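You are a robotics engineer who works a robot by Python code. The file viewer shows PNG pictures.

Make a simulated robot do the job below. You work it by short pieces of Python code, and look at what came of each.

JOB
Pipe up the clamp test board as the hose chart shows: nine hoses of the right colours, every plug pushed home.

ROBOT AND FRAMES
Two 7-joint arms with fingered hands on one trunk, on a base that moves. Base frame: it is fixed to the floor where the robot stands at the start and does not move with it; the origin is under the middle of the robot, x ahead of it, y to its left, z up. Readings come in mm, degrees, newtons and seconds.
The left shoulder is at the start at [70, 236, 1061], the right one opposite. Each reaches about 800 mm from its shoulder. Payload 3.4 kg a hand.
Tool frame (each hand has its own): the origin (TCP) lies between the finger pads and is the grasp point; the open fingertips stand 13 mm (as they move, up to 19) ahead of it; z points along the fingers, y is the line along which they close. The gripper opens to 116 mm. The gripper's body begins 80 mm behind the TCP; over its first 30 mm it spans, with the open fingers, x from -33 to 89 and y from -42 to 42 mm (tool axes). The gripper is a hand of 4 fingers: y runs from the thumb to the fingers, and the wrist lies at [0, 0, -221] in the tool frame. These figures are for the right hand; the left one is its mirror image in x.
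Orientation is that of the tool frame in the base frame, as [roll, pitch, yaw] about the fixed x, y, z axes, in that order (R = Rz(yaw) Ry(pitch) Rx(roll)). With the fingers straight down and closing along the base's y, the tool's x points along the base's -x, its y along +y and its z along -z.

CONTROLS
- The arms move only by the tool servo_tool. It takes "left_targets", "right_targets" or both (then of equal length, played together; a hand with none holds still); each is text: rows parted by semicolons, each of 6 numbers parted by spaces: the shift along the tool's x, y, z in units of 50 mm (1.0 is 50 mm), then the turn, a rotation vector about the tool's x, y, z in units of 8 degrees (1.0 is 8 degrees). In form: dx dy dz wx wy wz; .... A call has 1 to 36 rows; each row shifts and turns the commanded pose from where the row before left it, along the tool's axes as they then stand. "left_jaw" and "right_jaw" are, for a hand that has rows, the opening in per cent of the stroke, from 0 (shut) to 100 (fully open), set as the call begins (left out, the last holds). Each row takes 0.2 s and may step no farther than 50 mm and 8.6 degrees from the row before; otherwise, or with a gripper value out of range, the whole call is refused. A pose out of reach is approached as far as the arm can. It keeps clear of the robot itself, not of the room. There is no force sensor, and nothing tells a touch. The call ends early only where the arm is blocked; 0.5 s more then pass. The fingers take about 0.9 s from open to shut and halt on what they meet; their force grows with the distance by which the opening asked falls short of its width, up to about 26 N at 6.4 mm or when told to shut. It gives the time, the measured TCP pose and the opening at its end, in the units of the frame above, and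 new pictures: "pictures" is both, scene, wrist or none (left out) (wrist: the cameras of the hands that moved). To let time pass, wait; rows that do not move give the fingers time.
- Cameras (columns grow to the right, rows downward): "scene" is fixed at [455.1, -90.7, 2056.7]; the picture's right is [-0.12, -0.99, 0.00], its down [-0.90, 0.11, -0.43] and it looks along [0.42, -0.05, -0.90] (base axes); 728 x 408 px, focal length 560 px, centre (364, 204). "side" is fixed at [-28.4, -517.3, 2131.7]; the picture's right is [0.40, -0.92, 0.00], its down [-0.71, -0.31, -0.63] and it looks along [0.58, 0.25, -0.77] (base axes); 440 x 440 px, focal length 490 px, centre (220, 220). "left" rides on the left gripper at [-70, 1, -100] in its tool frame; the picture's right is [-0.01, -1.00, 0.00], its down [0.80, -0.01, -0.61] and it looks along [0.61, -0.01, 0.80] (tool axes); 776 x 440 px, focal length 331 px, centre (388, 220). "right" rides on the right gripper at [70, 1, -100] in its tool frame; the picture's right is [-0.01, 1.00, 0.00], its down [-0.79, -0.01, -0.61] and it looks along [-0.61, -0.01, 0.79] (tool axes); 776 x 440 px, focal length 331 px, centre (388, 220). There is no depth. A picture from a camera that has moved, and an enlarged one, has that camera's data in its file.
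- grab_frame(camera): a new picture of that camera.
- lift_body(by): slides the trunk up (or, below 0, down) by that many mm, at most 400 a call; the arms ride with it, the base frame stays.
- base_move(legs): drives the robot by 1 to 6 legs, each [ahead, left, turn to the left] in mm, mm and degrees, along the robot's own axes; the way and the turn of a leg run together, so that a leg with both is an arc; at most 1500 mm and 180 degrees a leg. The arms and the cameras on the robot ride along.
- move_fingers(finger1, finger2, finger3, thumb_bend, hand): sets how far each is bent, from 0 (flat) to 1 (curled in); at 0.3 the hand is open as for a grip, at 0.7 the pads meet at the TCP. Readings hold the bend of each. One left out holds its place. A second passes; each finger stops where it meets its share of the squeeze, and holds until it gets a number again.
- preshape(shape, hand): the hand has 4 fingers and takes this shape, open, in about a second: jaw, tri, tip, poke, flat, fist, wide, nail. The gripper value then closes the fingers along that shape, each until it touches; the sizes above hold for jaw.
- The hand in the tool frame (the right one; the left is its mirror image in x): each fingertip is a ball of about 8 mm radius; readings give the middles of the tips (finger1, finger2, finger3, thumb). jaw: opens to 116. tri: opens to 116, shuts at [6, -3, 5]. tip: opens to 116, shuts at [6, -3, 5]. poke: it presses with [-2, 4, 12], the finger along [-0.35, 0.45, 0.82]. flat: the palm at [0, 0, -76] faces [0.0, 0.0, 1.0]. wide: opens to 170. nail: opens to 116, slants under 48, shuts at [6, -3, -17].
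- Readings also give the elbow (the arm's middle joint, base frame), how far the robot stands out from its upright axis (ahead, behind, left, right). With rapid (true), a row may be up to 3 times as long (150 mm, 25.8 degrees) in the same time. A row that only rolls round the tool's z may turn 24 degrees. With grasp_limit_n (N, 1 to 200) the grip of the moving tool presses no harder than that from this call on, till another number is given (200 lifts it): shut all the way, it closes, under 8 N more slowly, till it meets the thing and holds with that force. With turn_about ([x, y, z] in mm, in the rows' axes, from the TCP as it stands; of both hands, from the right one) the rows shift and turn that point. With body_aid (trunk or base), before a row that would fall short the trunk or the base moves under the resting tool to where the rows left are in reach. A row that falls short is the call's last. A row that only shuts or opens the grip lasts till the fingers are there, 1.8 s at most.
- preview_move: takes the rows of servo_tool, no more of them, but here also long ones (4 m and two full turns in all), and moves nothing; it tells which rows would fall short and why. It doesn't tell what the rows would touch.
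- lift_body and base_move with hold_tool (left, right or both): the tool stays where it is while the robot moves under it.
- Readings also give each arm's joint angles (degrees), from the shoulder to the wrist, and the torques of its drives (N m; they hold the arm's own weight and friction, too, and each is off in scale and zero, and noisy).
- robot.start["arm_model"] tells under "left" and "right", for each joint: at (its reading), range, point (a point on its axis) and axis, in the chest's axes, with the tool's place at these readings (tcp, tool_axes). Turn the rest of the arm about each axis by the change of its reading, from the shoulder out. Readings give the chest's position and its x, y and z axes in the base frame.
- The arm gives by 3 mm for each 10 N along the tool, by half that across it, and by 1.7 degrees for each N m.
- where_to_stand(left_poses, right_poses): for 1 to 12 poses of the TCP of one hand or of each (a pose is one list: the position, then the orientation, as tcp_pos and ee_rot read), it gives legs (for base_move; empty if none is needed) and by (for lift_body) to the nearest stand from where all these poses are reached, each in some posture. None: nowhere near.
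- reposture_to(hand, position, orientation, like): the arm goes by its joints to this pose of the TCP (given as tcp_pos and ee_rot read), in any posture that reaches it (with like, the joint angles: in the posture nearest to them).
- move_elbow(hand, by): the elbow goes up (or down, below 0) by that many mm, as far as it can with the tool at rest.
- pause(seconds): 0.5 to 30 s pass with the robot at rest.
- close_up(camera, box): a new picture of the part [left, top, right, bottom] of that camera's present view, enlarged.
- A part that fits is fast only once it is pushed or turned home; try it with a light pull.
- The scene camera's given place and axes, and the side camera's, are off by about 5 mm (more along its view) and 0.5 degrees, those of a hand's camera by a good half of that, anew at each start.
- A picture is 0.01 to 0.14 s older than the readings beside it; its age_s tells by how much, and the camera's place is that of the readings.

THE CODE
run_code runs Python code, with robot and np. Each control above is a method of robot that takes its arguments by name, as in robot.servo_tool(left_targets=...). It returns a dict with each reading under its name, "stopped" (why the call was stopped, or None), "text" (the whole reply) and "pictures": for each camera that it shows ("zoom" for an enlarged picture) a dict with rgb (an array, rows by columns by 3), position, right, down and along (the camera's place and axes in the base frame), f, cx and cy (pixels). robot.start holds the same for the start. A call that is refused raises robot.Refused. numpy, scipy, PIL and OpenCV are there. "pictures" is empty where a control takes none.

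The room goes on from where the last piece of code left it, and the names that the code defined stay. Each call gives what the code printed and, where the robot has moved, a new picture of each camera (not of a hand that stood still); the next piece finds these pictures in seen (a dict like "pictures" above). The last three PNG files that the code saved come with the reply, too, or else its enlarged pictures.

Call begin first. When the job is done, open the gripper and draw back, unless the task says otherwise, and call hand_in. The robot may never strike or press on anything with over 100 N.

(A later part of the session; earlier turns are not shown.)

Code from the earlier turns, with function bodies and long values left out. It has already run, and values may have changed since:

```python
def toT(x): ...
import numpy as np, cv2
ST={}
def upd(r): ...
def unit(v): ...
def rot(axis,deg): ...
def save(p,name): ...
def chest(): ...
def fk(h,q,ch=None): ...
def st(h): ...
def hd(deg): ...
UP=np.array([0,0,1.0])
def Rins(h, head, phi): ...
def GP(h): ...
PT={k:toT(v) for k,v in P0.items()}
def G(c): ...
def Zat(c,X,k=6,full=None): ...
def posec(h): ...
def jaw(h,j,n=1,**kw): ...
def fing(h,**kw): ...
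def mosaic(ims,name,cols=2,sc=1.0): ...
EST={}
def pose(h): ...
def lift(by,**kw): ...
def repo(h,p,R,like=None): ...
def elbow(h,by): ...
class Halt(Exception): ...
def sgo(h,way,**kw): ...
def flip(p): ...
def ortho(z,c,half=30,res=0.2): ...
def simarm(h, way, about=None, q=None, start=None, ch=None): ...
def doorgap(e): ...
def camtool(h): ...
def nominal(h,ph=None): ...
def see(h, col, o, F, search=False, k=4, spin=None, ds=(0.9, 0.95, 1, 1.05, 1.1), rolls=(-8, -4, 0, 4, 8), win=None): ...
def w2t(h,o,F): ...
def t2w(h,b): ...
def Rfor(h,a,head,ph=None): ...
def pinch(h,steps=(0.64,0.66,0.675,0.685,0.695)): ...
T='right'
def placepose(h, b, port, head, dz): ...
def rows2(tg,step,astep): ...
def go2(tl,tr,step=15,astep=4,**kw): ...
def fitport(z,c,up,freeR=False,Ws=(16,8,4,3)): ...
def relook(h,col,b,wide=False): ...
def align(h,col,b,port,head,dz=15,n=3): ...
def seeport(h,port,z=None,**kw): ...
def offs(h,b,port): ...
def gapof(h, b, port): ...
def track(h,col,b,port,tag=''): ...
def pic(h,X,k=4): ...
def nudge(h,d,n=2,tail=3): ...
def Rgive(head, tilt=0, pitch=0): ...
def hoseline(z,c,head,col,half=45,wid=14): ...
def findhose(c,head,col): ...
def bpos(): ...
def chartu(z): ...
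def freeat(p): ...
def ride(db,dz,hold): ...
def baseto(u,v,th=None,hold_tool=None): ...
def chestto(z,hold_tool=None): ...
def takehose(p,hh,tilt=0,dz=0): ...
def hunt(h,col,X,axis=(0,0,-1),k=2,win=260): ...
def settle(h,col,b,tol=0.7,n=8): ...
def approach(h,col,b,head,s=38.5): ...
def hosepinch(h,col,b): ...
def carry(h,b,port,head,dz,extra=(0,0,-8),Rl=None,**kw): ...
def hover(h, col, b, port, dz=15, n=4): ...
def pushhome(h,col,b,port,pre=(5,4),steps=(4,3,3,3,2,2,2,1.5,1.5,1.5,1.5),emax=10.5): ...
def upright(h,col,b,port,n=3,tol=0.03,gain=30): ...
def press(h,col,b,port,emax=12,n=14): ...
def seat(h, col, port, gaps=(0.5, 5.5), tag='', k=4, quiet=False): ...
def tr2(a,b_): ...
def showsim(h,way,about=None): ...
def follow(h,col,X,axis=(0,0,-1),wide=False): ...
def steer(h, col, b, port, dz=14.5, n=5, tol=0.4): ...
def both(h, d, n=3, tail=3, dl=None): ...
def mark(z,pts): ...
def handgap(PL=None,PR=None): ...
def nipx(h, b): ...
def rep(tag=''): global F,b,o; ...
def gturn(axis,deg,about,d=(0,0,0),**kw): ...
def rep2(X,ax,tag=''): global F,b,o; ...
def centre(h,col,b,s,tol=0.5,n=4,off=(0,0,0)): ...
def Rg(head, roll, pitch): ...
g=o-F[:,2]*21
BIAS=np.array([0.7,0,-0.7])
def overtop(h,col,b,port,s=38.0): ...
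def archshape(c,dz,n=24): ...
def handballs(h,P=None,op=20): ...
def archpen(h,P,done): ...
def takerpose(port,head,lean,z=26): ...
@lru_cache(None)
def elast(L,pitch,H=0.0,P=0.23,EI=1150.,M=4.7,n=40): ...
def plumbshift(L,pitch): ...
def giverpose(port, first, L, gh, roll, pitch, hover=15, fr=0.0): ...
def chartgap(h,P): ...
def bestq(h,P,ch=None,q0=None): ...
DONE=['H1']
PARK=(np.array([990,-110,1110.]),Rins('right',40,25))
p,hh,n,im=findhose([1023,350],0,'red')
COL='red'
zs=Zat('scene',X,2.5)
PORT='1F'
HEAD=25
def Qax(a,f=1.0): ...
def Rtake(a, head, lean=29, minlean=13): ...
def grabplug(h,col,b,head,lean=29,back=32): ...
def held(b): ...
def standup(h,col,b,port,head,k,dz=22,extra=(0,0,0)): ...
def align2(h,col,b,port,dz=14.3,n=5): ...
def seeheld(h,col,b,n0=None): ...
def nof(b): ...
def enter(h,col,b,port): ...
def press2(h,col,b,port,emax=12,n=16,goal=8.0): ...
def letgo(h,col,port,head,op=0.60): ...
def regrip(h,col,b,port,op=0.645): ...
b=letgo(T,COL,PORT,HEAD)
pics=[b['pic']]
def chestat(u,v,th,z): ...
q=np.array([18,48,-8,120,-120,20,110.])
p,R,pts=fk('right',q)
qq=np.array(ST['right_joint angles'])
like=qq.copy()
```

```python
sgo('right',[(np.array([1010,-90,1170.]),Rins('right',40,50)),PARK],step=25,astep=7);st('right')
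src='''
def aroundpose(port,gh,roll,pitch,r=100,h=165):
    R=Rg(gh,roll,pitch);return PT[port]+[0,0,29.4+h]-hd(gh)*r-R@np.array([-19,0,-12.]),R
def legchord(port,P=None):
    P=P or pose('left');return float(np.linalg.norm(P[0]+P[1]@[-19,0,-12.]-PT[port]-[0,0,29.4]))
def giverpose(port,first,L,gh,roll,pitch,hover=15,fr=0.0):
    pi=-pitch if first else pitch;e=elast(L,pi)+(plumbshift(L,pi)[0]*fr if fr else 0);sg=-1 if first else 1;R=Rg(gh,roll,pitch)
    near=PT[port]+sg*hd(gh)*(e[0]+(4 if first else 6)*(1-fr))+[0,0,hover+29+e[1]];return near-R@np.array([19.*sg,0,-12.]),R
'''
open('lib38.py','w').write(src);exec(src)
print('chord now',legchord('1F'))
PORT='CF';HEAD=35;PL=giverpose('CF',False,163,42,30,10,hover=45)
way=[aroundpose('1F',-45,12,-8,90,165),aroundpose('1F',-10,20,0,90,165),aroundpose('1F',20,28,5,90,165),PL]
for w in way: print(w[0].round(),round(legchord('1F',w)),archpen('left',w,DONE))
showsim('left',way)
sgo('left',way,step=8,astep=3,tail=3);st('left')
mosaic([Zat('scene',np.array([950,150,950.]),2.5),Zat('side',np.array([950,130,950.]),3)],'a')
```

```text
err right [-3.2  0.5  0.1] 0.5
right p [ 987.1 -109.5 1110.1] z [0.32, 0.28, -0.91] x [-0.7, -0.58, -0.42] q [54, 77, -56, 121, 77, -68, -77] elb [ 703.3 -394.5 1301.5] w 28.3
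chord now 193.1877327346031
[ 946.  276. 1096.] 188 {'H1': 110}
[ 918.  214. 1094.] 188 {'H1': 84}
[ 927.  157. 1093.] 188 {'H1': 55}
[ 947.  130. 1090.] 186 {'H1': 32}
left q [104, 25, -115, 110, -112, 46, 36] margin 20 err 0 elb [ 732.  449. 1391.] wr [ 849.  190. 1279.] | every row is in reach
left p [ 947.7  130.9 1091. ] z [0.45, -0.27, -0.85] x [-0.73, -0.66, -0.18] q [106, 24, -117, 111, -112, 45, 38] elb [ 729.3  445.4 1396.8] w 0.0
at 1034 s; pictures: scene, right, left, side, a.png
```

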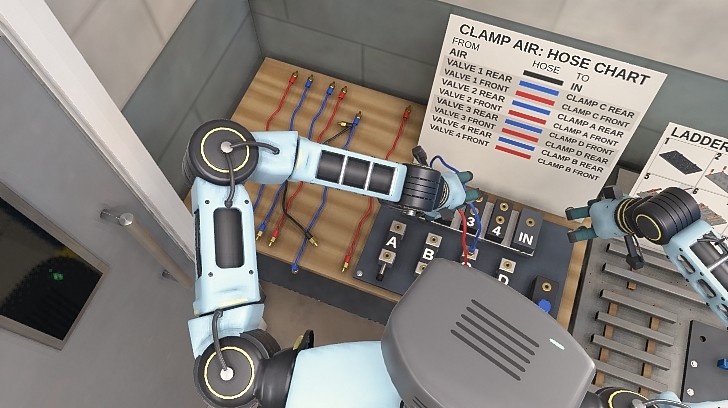

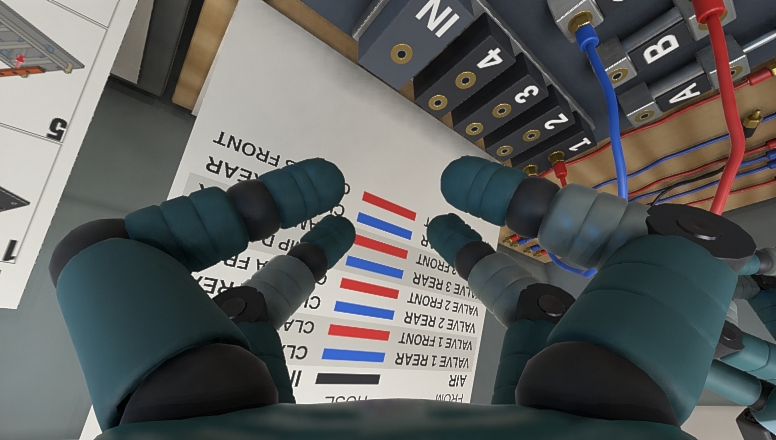

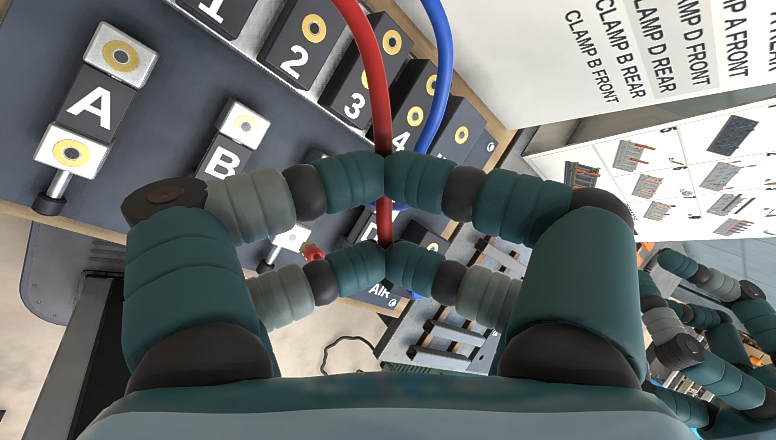

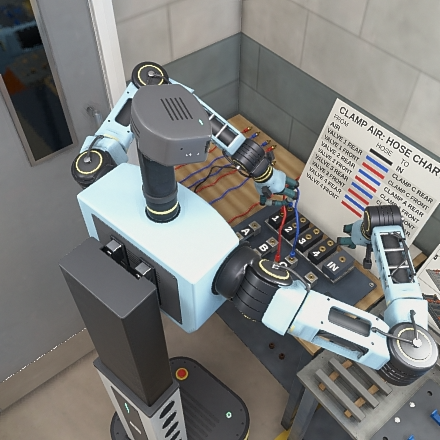

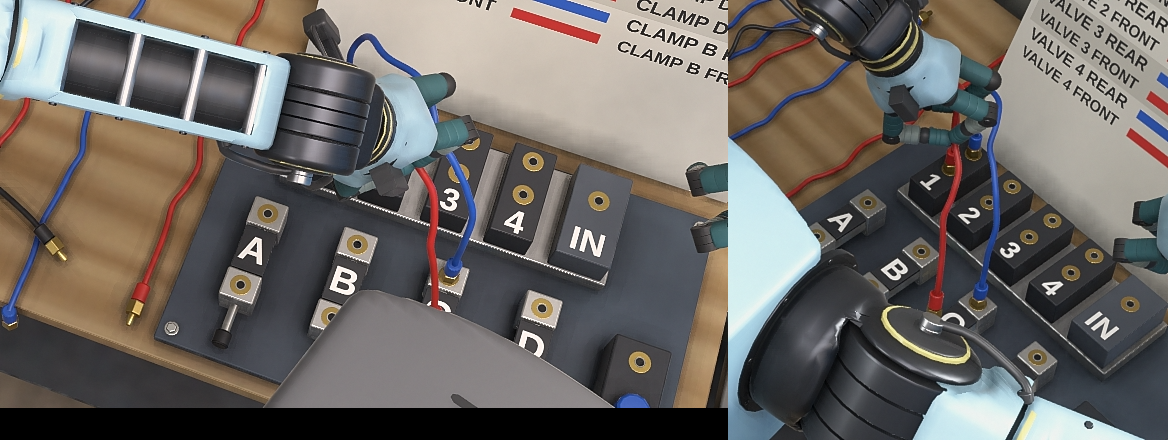

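```python
src='''
def watchpose(port,head,back=70,h=68,lean=24):
    R=Rins('right',head,lean);return PT[port]-hd(head)*back+[0,0,h]-R@GP('right'),R
def spot(col,X,axis):
    b=hunt('right',col,X,axis);b=settle('right',col,b);o,F=t2w('right',b);print('  plug at',o-PT[PORT],F[:,2].round(3).tolist(),'tilt %.1f'%np.degrees(np.arccos(-F[2,2])));return b
'''
open('lib39.py','w').write(src);exec(src)
HEAD=40;W=watchpose(PORT,HEAD,62)
way=[(np.array([900,-80,1030.]),W[1]),(np.array([830,-15,985.]),W[1]),W];showsim('right',way)
sgo('right',way,step=18);st('right')
b=spot(COL,PT[PORT]+[0,0,45],-UP-hd(42)*0.35)
mosaic([flip(G('right')),b['pic']],'a')
```

```text
right q [31, 59, -78, 140, 22, -72, -37] margin 3 err 0 elb [ 707. -352. 1199.] wr [ 729.  -50. 1162.] | every row is in reach
right p [798.6   8.  957.9] z [0.32, 0.26, -0.91] x [-0.7, -0.59, -0.41] q [29, 59, -77, 140, 20, -72, -37] elb [ 700.3 -349.9 1195.6] w 28.3
  settled amp 0.3 after 0 s 6.9 n -68.8 y -1.9 phi 40.9 yaw 0.6 fit 162/240 sc 0.80
  plug at [ 3.3 -0.5 39.9] [-0.226, -0.182, -0.957] tilt 16.8
at 1039 s; pictures: scene, right, side, a.png
```

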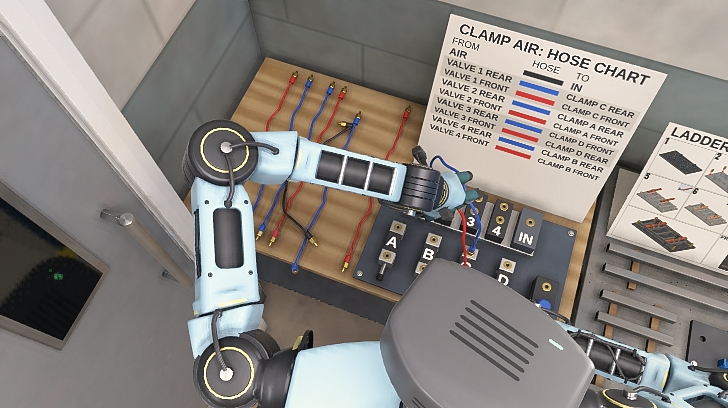

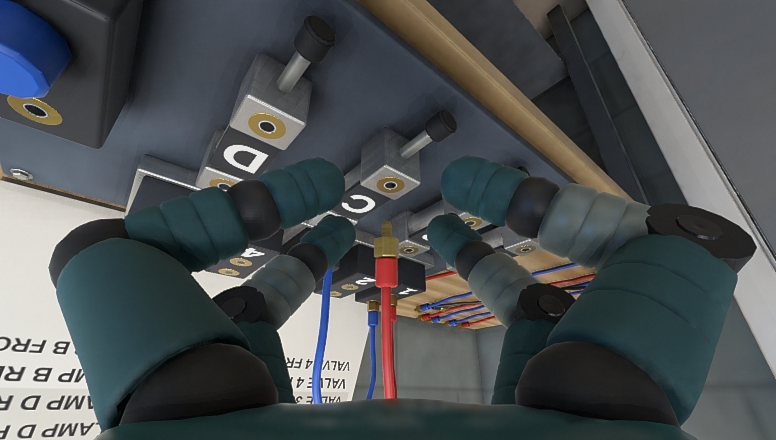

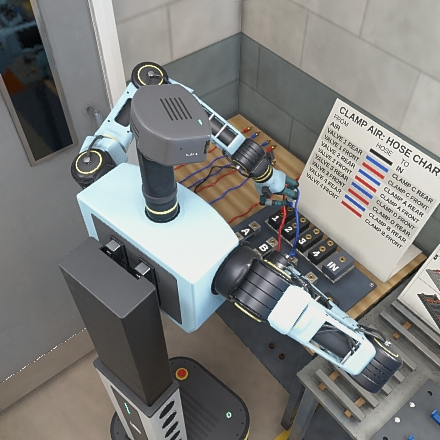

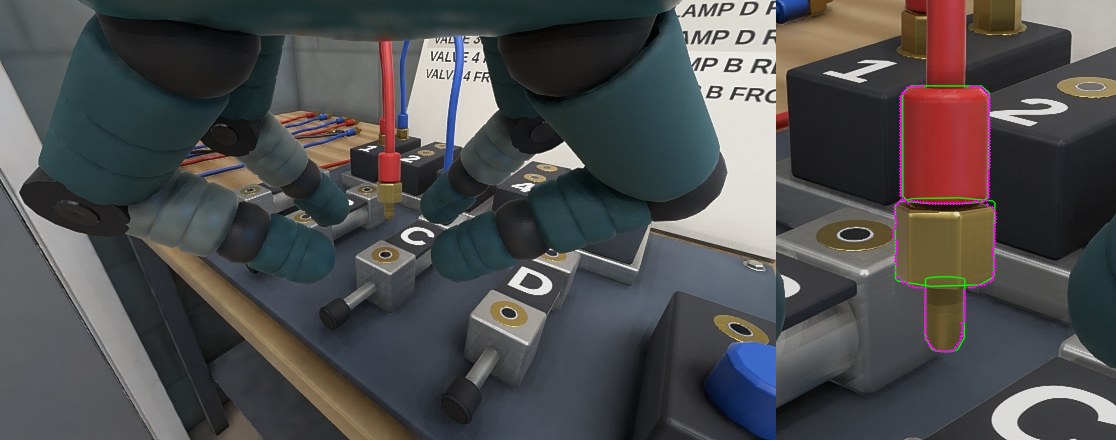

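```python
src='''
def enter(h,col,b,port):
    sh,tp,a,q,c=offs(h,b,port);both(h,[-tp[0]*.4,-tp[1]*.4,-(tp[2]+2.0)],4);b=seat(h,col,port,(9.3,10.7),tag=' in');pics=[b['pic']]
    if b['sh'][2]>10.6 or np.hypot(*b['aw'][:2])>0.17: return b,False,pics
    fing(h,finger2=0.69,finger3=0.69)
    for i in range(6):
        g=b['sh'][2];a=b['aw'];tl=np.hypot(*a[:2]);s=(GP(h)-b['o'])@-b['a']
        if (i and g>10.2) or tl>0.2 or b['n']<90: return b,False,pics+[b['pic']]
        if (g<6.0 and tl<0.08) or (g<6.8 and (ST['e'][2]>2.8 or s<16)) or s<13: break
        d=np.r_[a[:2]*13 if tl>0.03 else [0,0],-2.5 if tl<0.1 and g>=6.0 else 0];both(h,d,2,dl=[0,0,d[2]*0.7]);b=seat(h,col,port,(max(g-1.5,5.3),),tag=' in')
    return b,b['sh'][2]<7.3,pics+[b['pic']]
'''
open('lib40.py','w').write(src);exec(src)
src=open('lib37.py').read().replace("b['aw']=R@b['a'];","b['aw']=R@b['a'];v=R@unit(b['o']-ct['position']);x=b['sh'][:2]+b['aw'][:2]*max(b['sh'][2],0);b['lat']=np.hypot(*x);b['sh']=b['sh']-v*(x@v[:2])/(v[:2]@v[:2]);").replace("np.hypot(*b['sh'][:2])),b['aw']","b['lat']),b['aw']")
open('lib37.py','w').write(src);exec(src)
src=open('lib34.py').read().replace('centre(h,col,b,21.5)','centre(h,col,b,23.0)').replace('16<-d@a<26.5','16<-d@a<27.5');open('lib34.py','w').write(src);exec(src)
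b,pics=grabplug(T,COL,b,HEAD,lean=31)
b=standup(T,COL,b,PORT,HEAD,1.7);print(legchord('1F'))
b,ok=align2(T,COL,b,PORT);print(ok)
mosaic(pics+[b['pic'],pic(T,PT[PORT]+[0,0,15],3)],'a',4)
```

```text
handgap (55.0, 9, 6) arches {'H1': 40}
  settled amp 0.1 after 0 s 12.0 n -32.9 y 0.6 phi 30.2 yaw 0.2 fit 209/284 sc 0.81
  centred s 23.3 n 0.2 y -0.3 phi 26.0 yaw -0.0 fit 216/314 sc 0.77
tips [[-18.7, 12.6, 4.4], [-18.8, -12.5, 4.3]]
  pinched s 23.5 n -0.3 y 0.7 phi 25.9 yaw 2.7 fit 177/281
  shift [-18.6  -8.9   5.8] handgap (68.0, 25, 9) arches {'H1': 50}
  stood s 22.7 n -0.3 y 0.7 phi 27.4 yaw 2.5 fit 217/285 [-0.024, -0.016, -1.0]
196.81206637600232
   s 22.7 n -0.3 y 0.7 phi 27.4 yaw 2.5 fit 215/289 | tip [-1.5 -1.1 11. ] axis [-0.025, -0.016] 120
   s 22.8 n -0.5 y 0.7 phi 28.6 yaw 2.6 fit 199/289 | tip [ 0.3 -0.4  4.3] axis [-0.012, -0.018] 106
True
at 1056 s; pictures: scene, right, left, side, a.png
```

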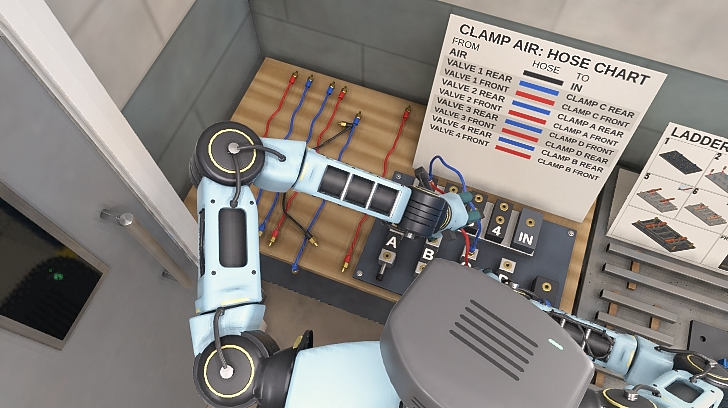

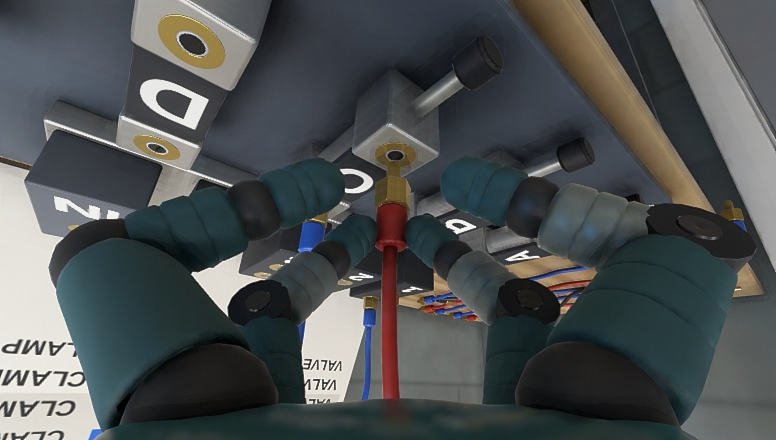

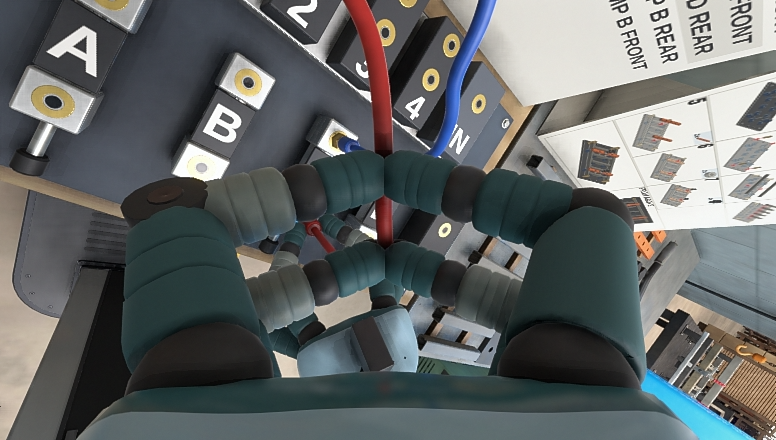

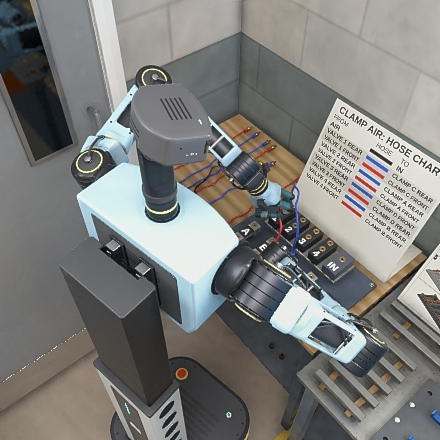

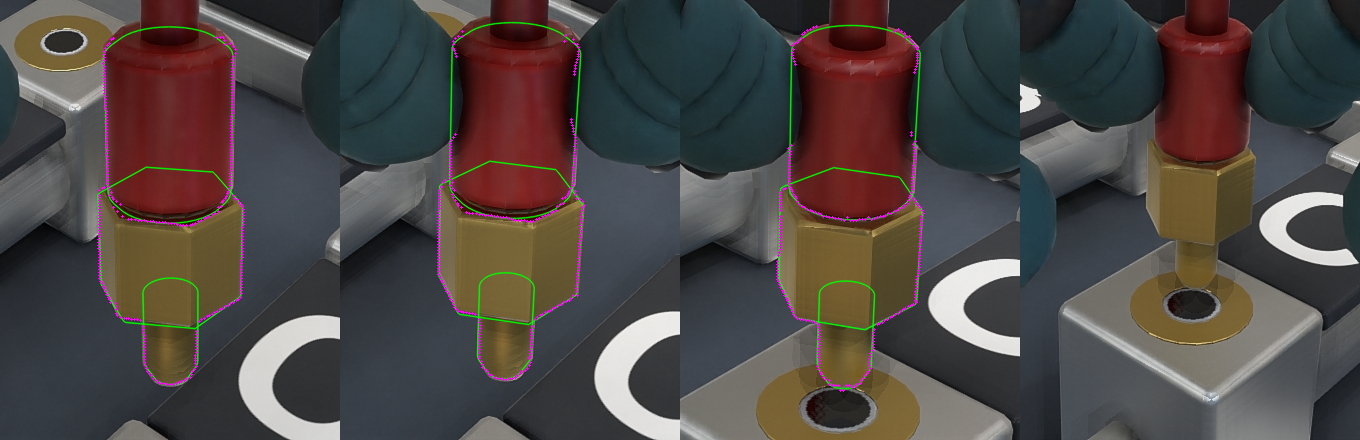

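```python
s10=open('lib10.py').read();se=s10[s10.index('def edges'):s10.index('def fitplug')]
se=se.replace("        P,N=P[ok],N[ok]","        if i==2 and COL!='blue': ok&=N@unit(proj(z,o)-hose)<0.3\n        P,N=P[ok],N[ok]")
open('lib41.py','w').write(se);exec(se)
b=seeheld(T,COL,b);print(b['txt']);pics=[b['pic']]
b,ok=align2(T,COL,b,PORT);print(ok)
if ok:
    b,ok,p2=enter(T,COL,b,PORT);print(ok);pics+=p2
mosaic(pics+[pic(T,PT[PORT]+[0,0,15],3)],'a',4)
```

```text
s 22.7 n -0.4 y 0.7 phi 28.7 yaw 2.4 fit 169/248
   s 22.8 n -0.4 y 0.7 phi 28.7 yaw 2.5 fit 168/246 | tip [ 0.2 -0.5  4.4] axis [-0.012, -0.02] 106
   s 22.7 n -0.2 y 0.7 phi 28.7 yaw 2.6 fit 160/243 | tip [-0.3 -0.4  4.1] axis [-0.012, -0.017] 106
   s 22.7 n -0.3 y 0.7 phi 29.0 yaw 2.6 fit 161/245 | tip [-0.7 -0.1  3.5] axis [-0.017, -0.019] 106
   s 22.7 n -0.2 y 0.7 phi 28.9 yaw 2.6 fit 163/243 | tip [0.2 0.1 3.2] axis [-0.015, -0.021] 105
True
 in s 22.8 n -0.7 y 0.5 fit 176/211 gap 9.4 lat 0.3 [-0.054, -0.042] 106 e [0.6 1.3 0.5] [[12.6, 4.4], [-12.5, 4.3]]
 in s 23.1 n -1.9 y 0.8 fit 146/206 gap 6.4 lat 1.2 [-0.043, -0.063] 93 e [-0.2 -0.1  1.2] [[12.0, 6.2], [-12.4, 6.1]]
 in s 23.0 n -2.4 y 0.8 fit 141/203 gap 5.6 lat 0.6 [-0.02, -0.057] 89 e [-0.4  1.2  2.8] [[12.0, 6.2], [-12.4, 6.1]]
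True
at 1064 s; pictures: scene, right, left, side, a.png
```

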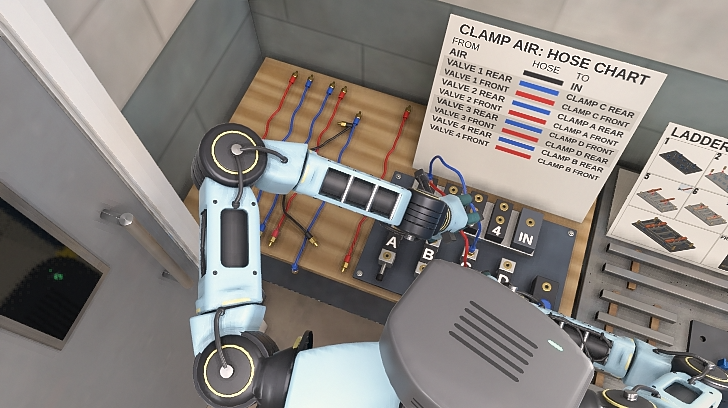

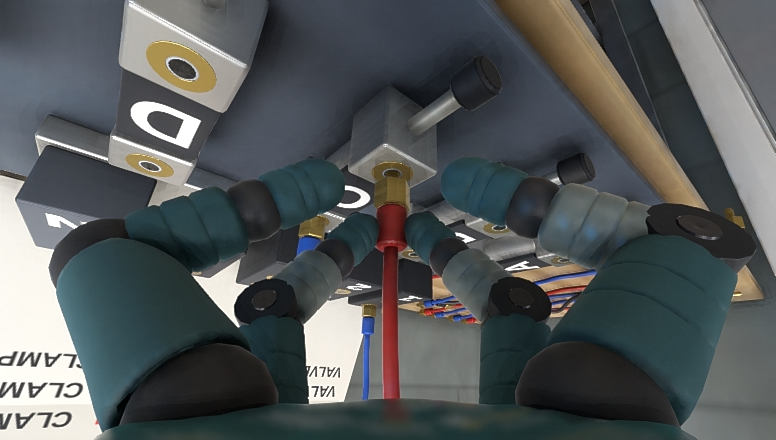

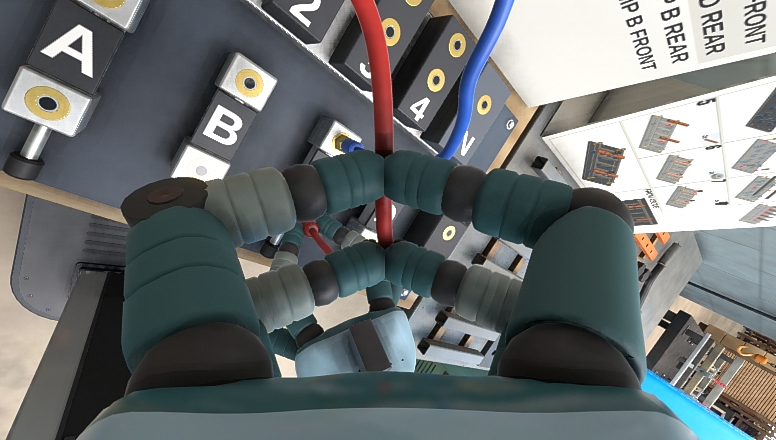

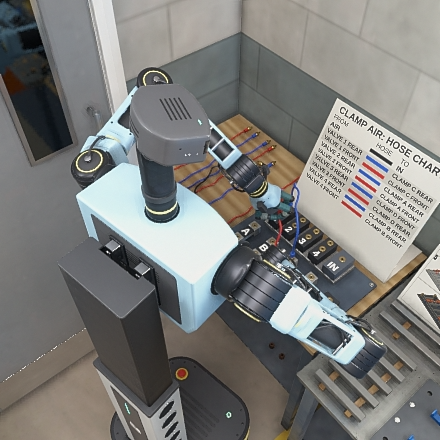

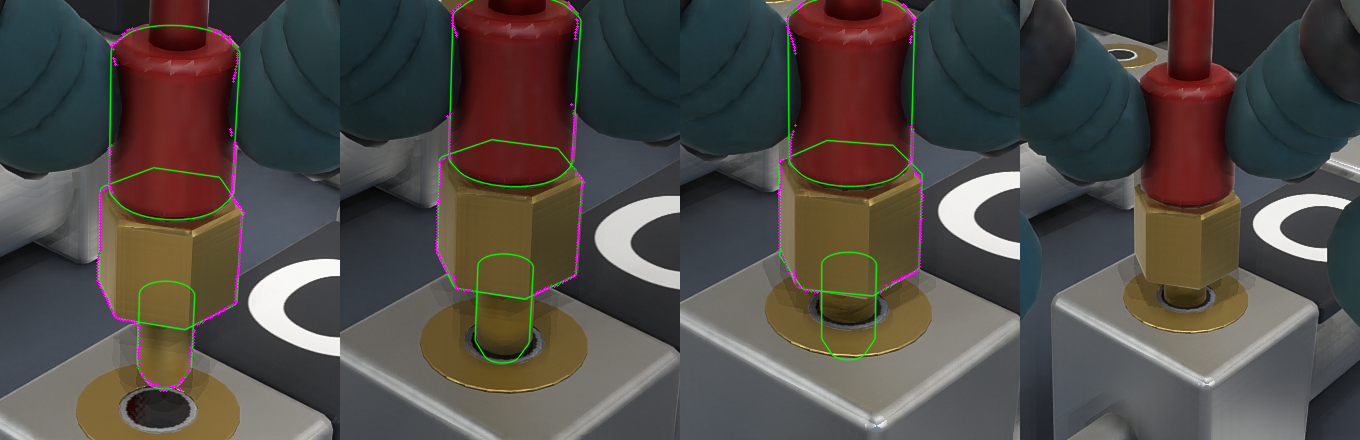

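```python
src='''
def deeper(h,col,b,port,n=4):
    fing(h,finger2=0.70,finger3=0.70)
    for i in range(n):
        g=b['sh'][2];a=b['aw'];tl=np.hypot(*a[:2]);s=(GP(h)-b['o'])@-b['a']
        if g<3.5 or s<19 or ST['e'][2]>6 or tl>0.12 or abs(nof(b))>5: break
        d=np.r_[a[:2]*13 if tl>0.03 else [0,0],-2.0];nudge(h,d,2);b=seat(h,col,port,(g,max(g-2,0.3)),tag=' deeper')
    return b
def regrip(h,col,b,port,op=0.645):
    g=float(np.clip(b['sh'][2],0,6));ez=max(ST['e'][2],0)
    if ez>1.5: nudge(h,[0,0,ez-1],2,1)
    p,R=posec(h);r=seeport(h,port);c=r[4]
    if r[2]>55 and np.linalg.norm(r[3])<3:
        v=unit(r[0]-camtool(h)['position']);d=r[0]-c;c=r[0]-v*(d@v)*0.7
    d=R@(c-GP(h)-BIAS)+UP*(37.8+g);EST[h]=(p,R)
    fing(h,finger2=op,finger3=op);nudge(h,d,3,1);fing(h,finger2=0.70,finger3=0.70)
    EST[h]=posec(h);nudge(h,[0,0,-0.5],1);b=seat(h,col,port,(g,5.6) if g<4.5 else (5.6,),tag=' over');return b
'''
open('lib42.py','w').write(src);exec(src)
b=deeper(T,COL,b,PORT);pics=[b['pic']]
b=regrip(T,COL,b,PORT)
b,ok,p2=press2(T,COL,b,PORT);print(ok)
mosaic(pics+p2[-3:],'a',5)
```

```text
deeper s 22.0 n -3.3 y 0.4 fit 139/202 gap 5.0 lat 0.7 [-0.037, -0.064] 87 e [-1.   1.1  2.1] [[12.0, 6.2], [-12.4, 6.1]]
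 deeper s 21.3 n -1.8 y 0.6 fit 134/202 gap 4.6 lat 1.4 [0.016, -0.009] 85 e [-0.8  0.4  3.9] [[12.0, 6.2], [-12.4, 6.1]]
 deeper s 19.5 n -1.7 y 0.6 fit 137/196 gap 4.2 lat 1.3 [0.009, 0.016] 85 e [-0.8  1.1  3.8] [[12.0, 6.2], [-12.4, 6.1]]
 deeper s 16.6 n -1.5 y 0.5 fit 129/190 gap 4.5 lat 1.7 [0.014, 0.02] 85 e [-0.8 -0.2  3.4] [[12.2, 5.7], [-12.4, 6.1]]
 over s 35.9 n 2.0 y -1.0 fit 220/252 gap 4.6 lat 0.4 [-0.008, 0.05] 82 e [ 0.3 -0.1  0.4] [[7.8, 3.9], [-10.6, 5.2]]
-3.0 s 34.9 n 2.1 y 0.3 fit 213/255 gap 4.6 lat 0.3 [0.014, 0.034] 83 e [0.1 0.5 3. ] [[9.7, 3.6], [-10.6, 5.2]]
-3.0 s 35.1 n 2.2 y 2.2 fit 197/241 gap 4.3 lat 0.1 [0.044, -0.002] 82 e [ 0.8 -0.8  5.9] [[10.9, 4.0], [-6.9, 4.7]]
-2.0 s 35.2 n 1.7 y 3.4 fit 196/237 gap 1.3 lat 0.2 [0.013, -0.054] 57 e [0.8 0.3 3.6] [[13.0, 5.2], [-6.1, 5.8]]
-3.0 s 35.4 n 1.8 y -1.4 fit 185/219 gap 0.1 lat 0.1 [-0.009, 0.035] 54 e [-1.4  3.1  7.5] [[8.5, 5.9], [-10.9, 6.1]]
-1.5 s 36.1 n 1.6 y -1.4 fit 184/218 gap -0.4 lat 0.5 [-0.021, 0.015] 54 e [-0.8  1.8  7. ] [[6.5, 5.4], [-11.1, 6.8]]
-1.5 s 36.1 n 2.1 y -1.8 fit 189/231 gap 0.0 lat 0.5 [0.011, 0.048] 56 e [-1.9  1.6  9.6] [[6.5, 5.4], [-11.1, 6.8]]
True
at 1083 s; pictures: scene, right, side, a.png
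```

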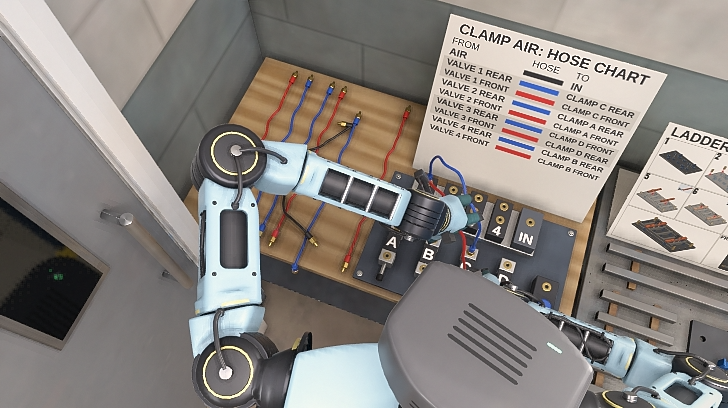

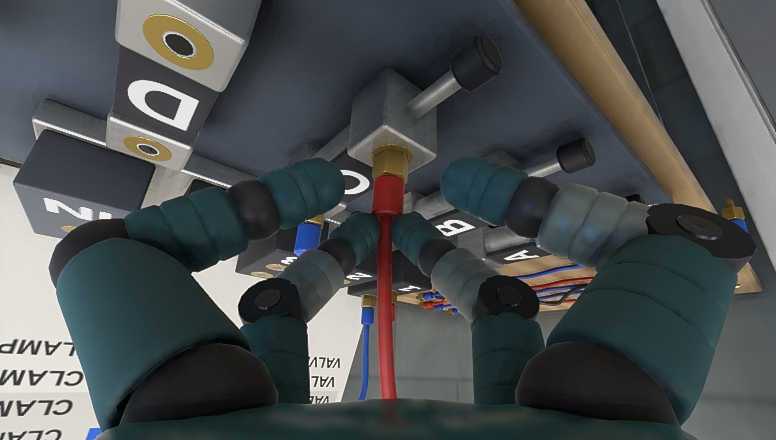

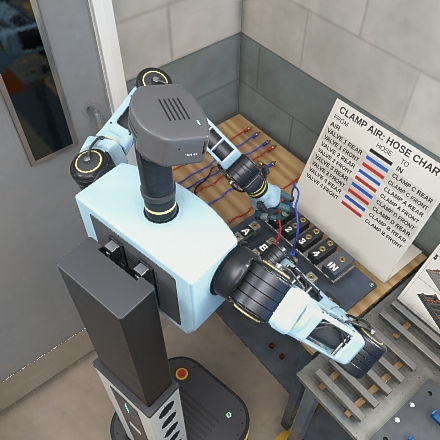

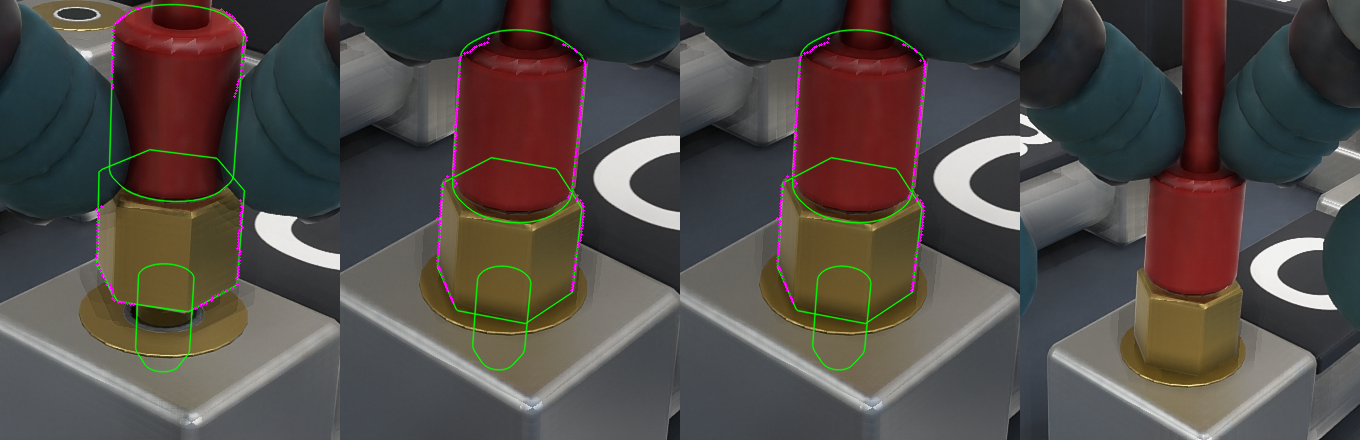

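```python
b=letgo(T,COL,PORT,HEAD);pics=[b['pic']]
p,R=pose(T);Rr=Rins('right',40,24)
sgo(T,[(np.array([815,0,965.]),Rr),(np.array([900,-85,1030.]),Rr),PARK],step=18)
src='''
def giveup(op=32,back=55):
    jaw('left',op,3);upd(robot.pause(seconds=0.7));ims=[G('left')['rgb'][:,150:626]]
    EST.pop('left',None);p,R=pose('left');sgo('left',[(p-R[:,2]*back,R)],step=7);ims.append(G('left')['rgb'][:,150:626]);return ims
'''
open('lib43.py','w').write(src);exec(src)
ims=giveup();DONE.append('H2')
mosaic(pics+ims,'a',3)
```

```text
free s 38.9 n 0.8 y 1.4 fit 181/235 gap 0.0 lat 0.4 [-0.013, -0.008] 54 e [ 0.2 -0.2  1.3] [[22.2, 4.4], [-23.2, 4.1]]
at 1097 s; pictures: scene, right, left, side, a.png
```

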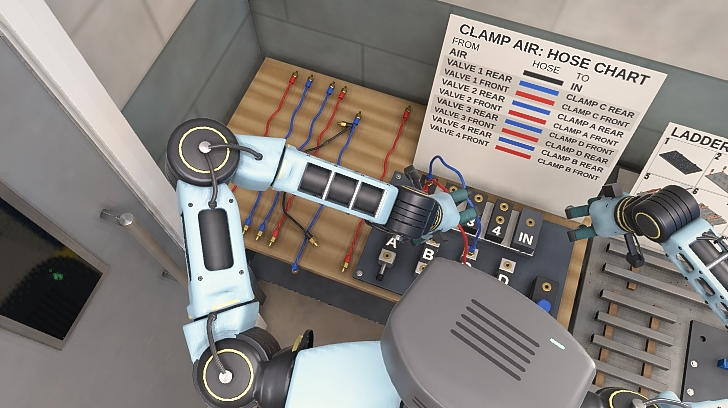

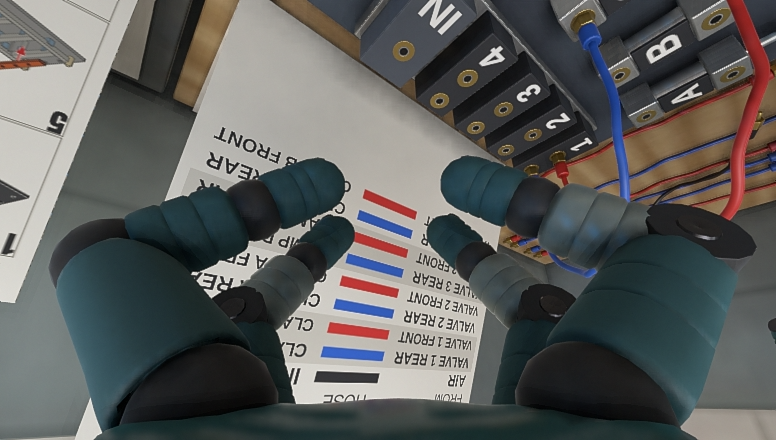

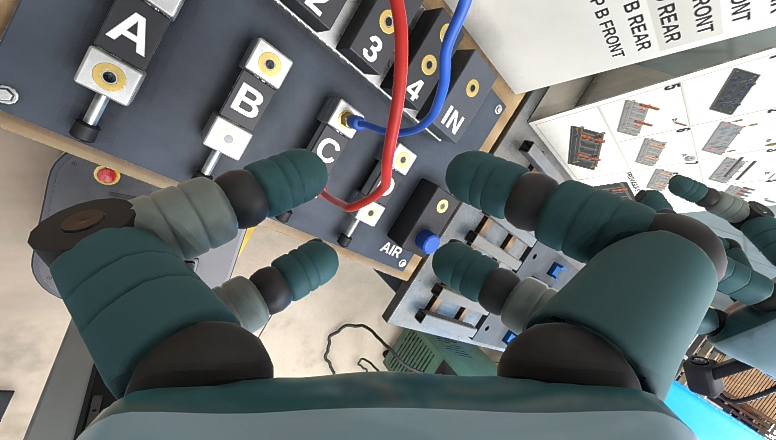

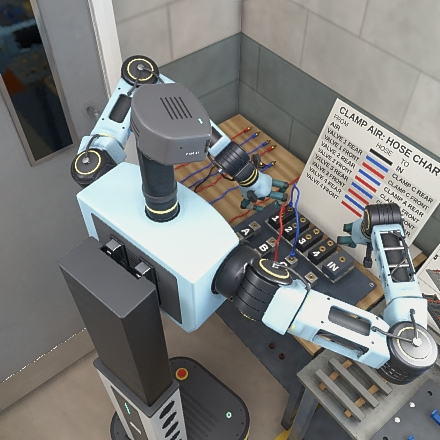

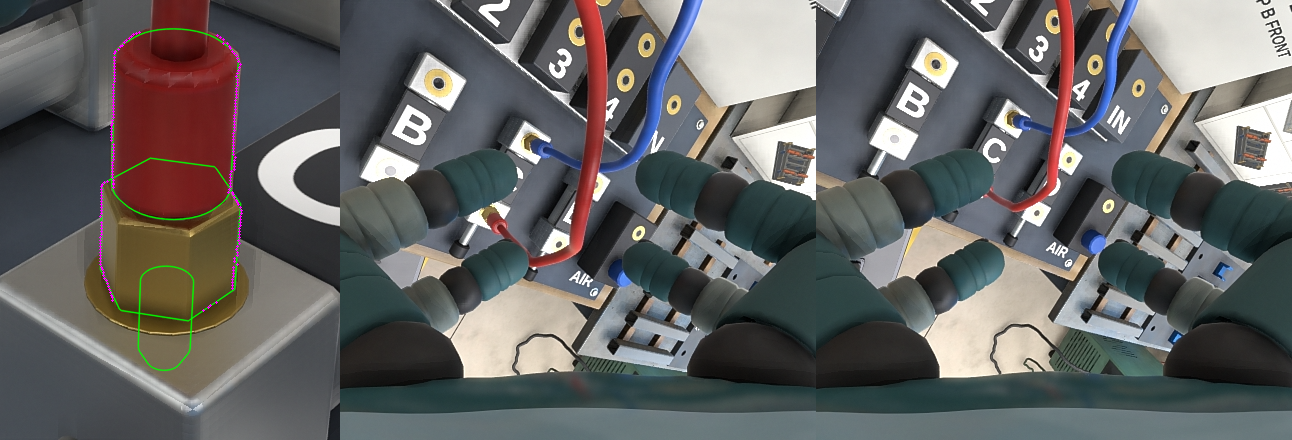

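```python
jaw('left',15)
sgo('left',[(np.array([990,230,1160.]),Rgive(20,20,20)),(np.array([1030,420,1090.]),Rgive(0,5,25))],step=22);st('left')
baseto(503,86,10);chestto(1235)
sgo('left',[(np.array([1035,560,930.]),Rgive(0,0,25))],step=20);st('left')
g=G('left');save(g,'a')
zs=Zat('scene',np.array([1030,470,855.]),2.2);im,U,V=ortho(zs,np.array([1030,470,855.]),260,0.8)
for u in range(800,1300,100): cv2.line(im,(0,int((1290-u)/.8)),(12,int((1290-u)/.8)),(255,255,0),1);cv2.putText(im,str(u),(14,int((1290-u)/.8)+4),0,0.4,(255,255,0))
for v in range(300,750,100): cv2.line(im,(int((730-v)/.8),0),(int((730-v)/.8),12),(255,255,0),1);cv2.putText(im,str(v),(int((730-v)/.8)-12,24),0,0.4,(255,255,0))
save(im,'b')
```

```text
left p [1029.3  420.9 1088.5] z [0.42, -0.08, -0.9] x [-0.91, -0.04, -0.42] q [105, 48, -121, 87, -86, 47, -60] elb [ 656.   531.3 1378. ] w 16.9
base [503.6  88.8] 10.3 chest z 1339.7
Traceback (most recent call last):
  File "code150", line 4, in <module>
    sgo('left',[(np.array([1035,560,930.]),Rgive(0,0,25))],step=20);st('left')
    ~~~^^^^^^^^^^^^^^^^^^^^^^^^^^^^^^^^^^^^^^^^^^^^^^^^^^^^^^^^^^^^
Halt: elbow near door: [ 660.6  575.  1248.4]
at 1107 s; pictures: scene, right, left, side
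```

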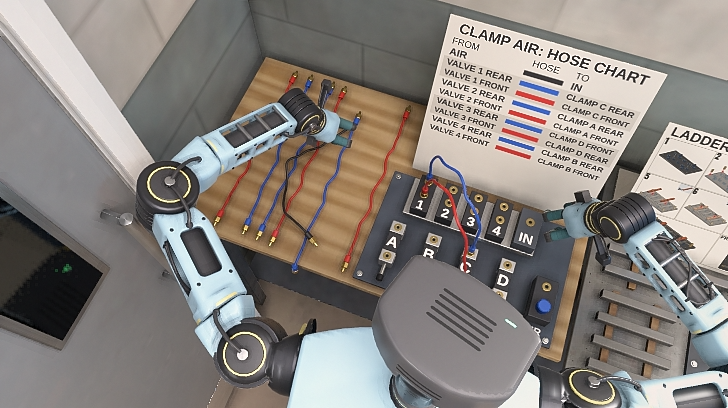

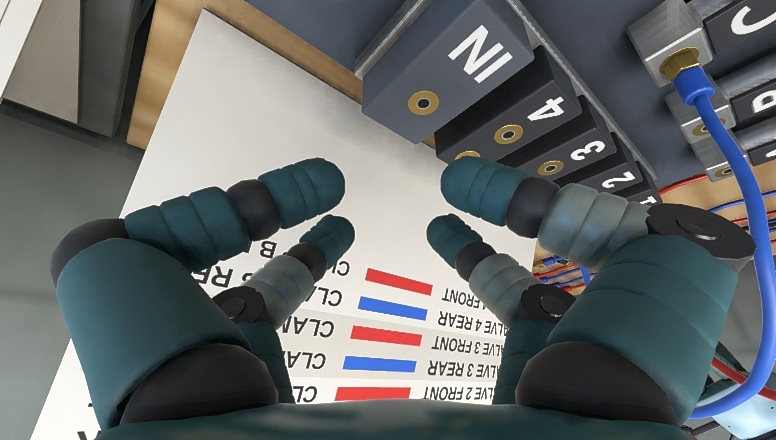

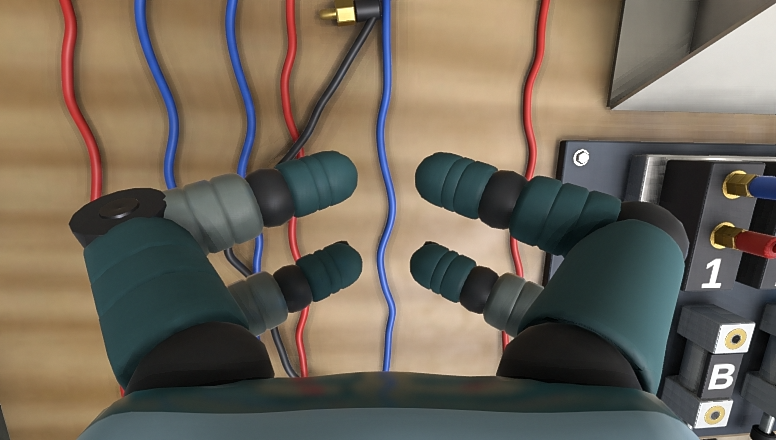

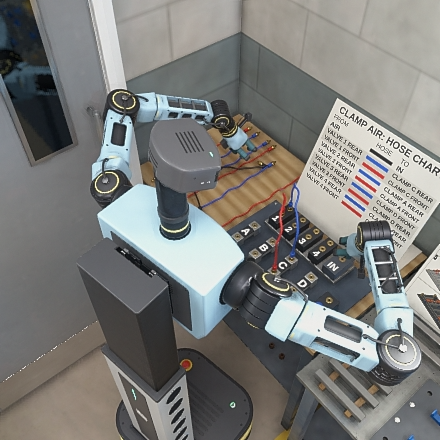

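```python
st('left');print(doorgap(toT(ST['left_elbow'])),ST['left_joint torques'])
save(Zat('scene',np.array([660,580,1250.]),4),'a')
elbow('left',120);st('left');print(doorgap(toT(ST['left_elbow'])))
for P in([1035,560,930.],[1023,570,861.],[1023,630,861.]):
    R=Rgive(0,0,25 if P[2]>900 else 0);s=simarm('left',[(np.array(P),R)]);print(P,np.round(s[-1][0]).astype(int).tolist(),s[-1][1][3].round(),round(min(doorgap(x[1][3]) for x in s)),np.linalg.norm(fk('left',s[-1][0])[0]-P).round())
```

```text
left p [1064.5  439.8  984.9] z [0.42, -0.08, -0.9] x [-0.91, -0.04, -0.42] q [106, 48, -121, 88, -86, 47, -60] elb [ 691.   549.7 1274.4] w 16.9
66.16884672946883 [13.64, -1.59, 6.74, -2.68, -0.08, -0.52, 0.08]
left p [1063.8  440.4  983.8] z [0.42, -0.08, -0.9] x [-0.91, -0.04, -0.42] q [121, 37, -146, 87, -66, 33, -65] elb [ 708.8  517.5 1331.5] w 17.1
119.22957884976101
[1035, 560, 930.0] [113, 48, -147, 79, -68, 31, -82] [ 681.  557. 1288.] 57 0.0
[1023, 570, 861.0] [87, 28, -137, 35, -49, 63, -103] [ 756.  486. 1204.] 109 0.0
[1023, 630, 861.0] [68, 14, -128, 2, -40, 80, -127] [ 762.  422. 1118.] 101 133.0
at 1108 s; pictures: scene, side, a.png
```

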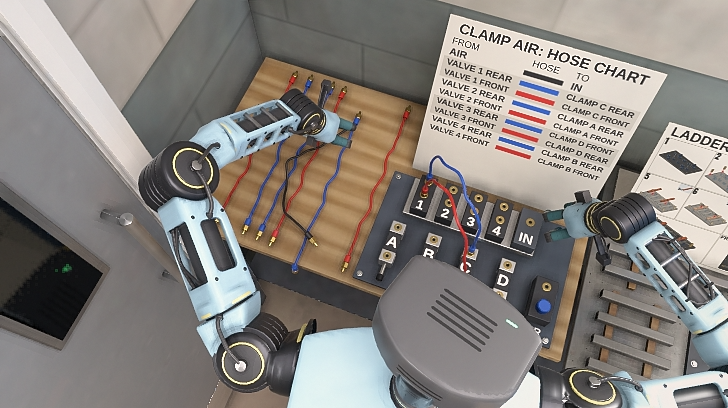

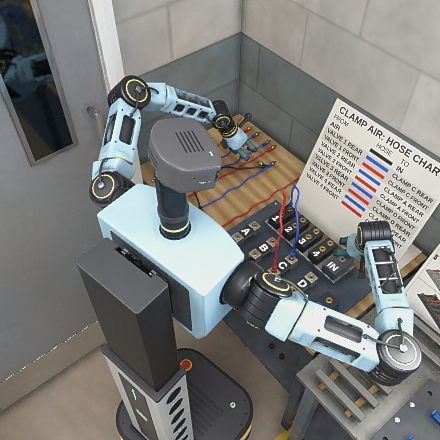

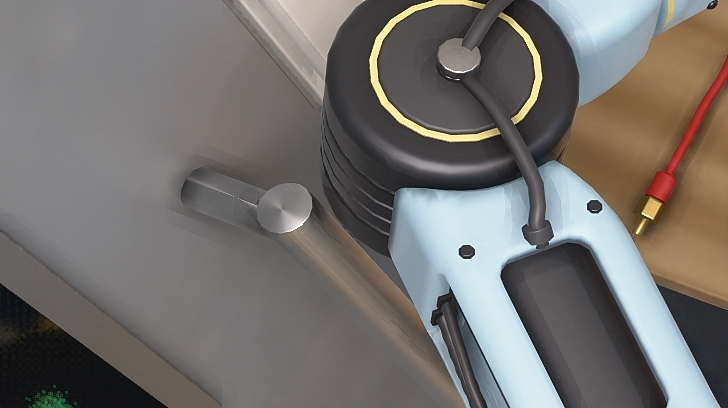

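```python
src='''
_ride0=globals().get('_ride0') or ride
def ride(db,dz,hold):
    _ride0(db,dz,hold)
    if hold not in('left','both'):
        e=toT(ST['left_elbow']);b=bpos();c=np.array([b[0],b[1],0]);g=[doorgap(c+np.r_[db[:2],dz]*f+rot(UP,db[2]*f+1e-9)@(e-c)) for f in(.25,.5,.75,1)]
        if min(g)<100 and min(g)<doorgap(e)-5: raise Halt('elbow would ride near the door %.0f'%min(g))
def chestto(z,hold_tool=None):
    d=z-ST['chest position'][2]
    if d<0: ride(np.zeros(3),d,hold_tool)
    if abs(d)>4: lift(d,**({'hold_tool':hold_tool} if hold_tool else {}))
def tablemap(name='b'):
    zs=Zat('scene',np.array([1030,470,855.]),2.2);im,U,V=ortho(zs,np.array([1030,470,855.]),260,0.8)
    for u in range(800,1300,100): cv2.line(im,(0,int((1290-u)/.8)),(12,int((1290-u)/.8)),(255,255,0),1);cv2.putText(im,str(u),(14,int((1290-u)/.8)+4),0,0.4,(255,255,0))
    for v in range(300,750,100): cv2.line(im,(int((730-v)/.8),0),(int((730-v)/.8),12),(255,255,0),1);cv2.putText(im,str(v),(int((730-v)/.8)-12,24),0,0.4,(255,255,0))
    save(im,name)
'''
open('lib44.py','w').write(src);exec(src)
way=[(np.array([1040,460,960.]),Rgive(0,0,4)),(np.array([1025,570,925.]),Rgive(0,0,4))]
s=simarm('left',way);print([round(doorgap(x[1][3])) for x in s],s[-1][0].round())
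sgo('left',way,step=15);st('left');print(doorgap(toT(ST['left_elbow'])))
save(G('left'),'a');tablemap()
```

```text
[122, 128, 135, 143, 152, 145, 137, 131, 126, 122, 120] [ 102.   36. -140.   53.  -52.   60.  -97.]
left p [1026.1  570.   924.7] z [0.07, -0.0, -1.0] x [-1.0, -0.0, -0.07] q [96, 41, -125, 54, -67, 65, -92] elb [ 719.5  527.9 1247.9] w 17.1
101.6050305034513
at 1111 s; pictures: scene, left, side, a.png, b.png
```

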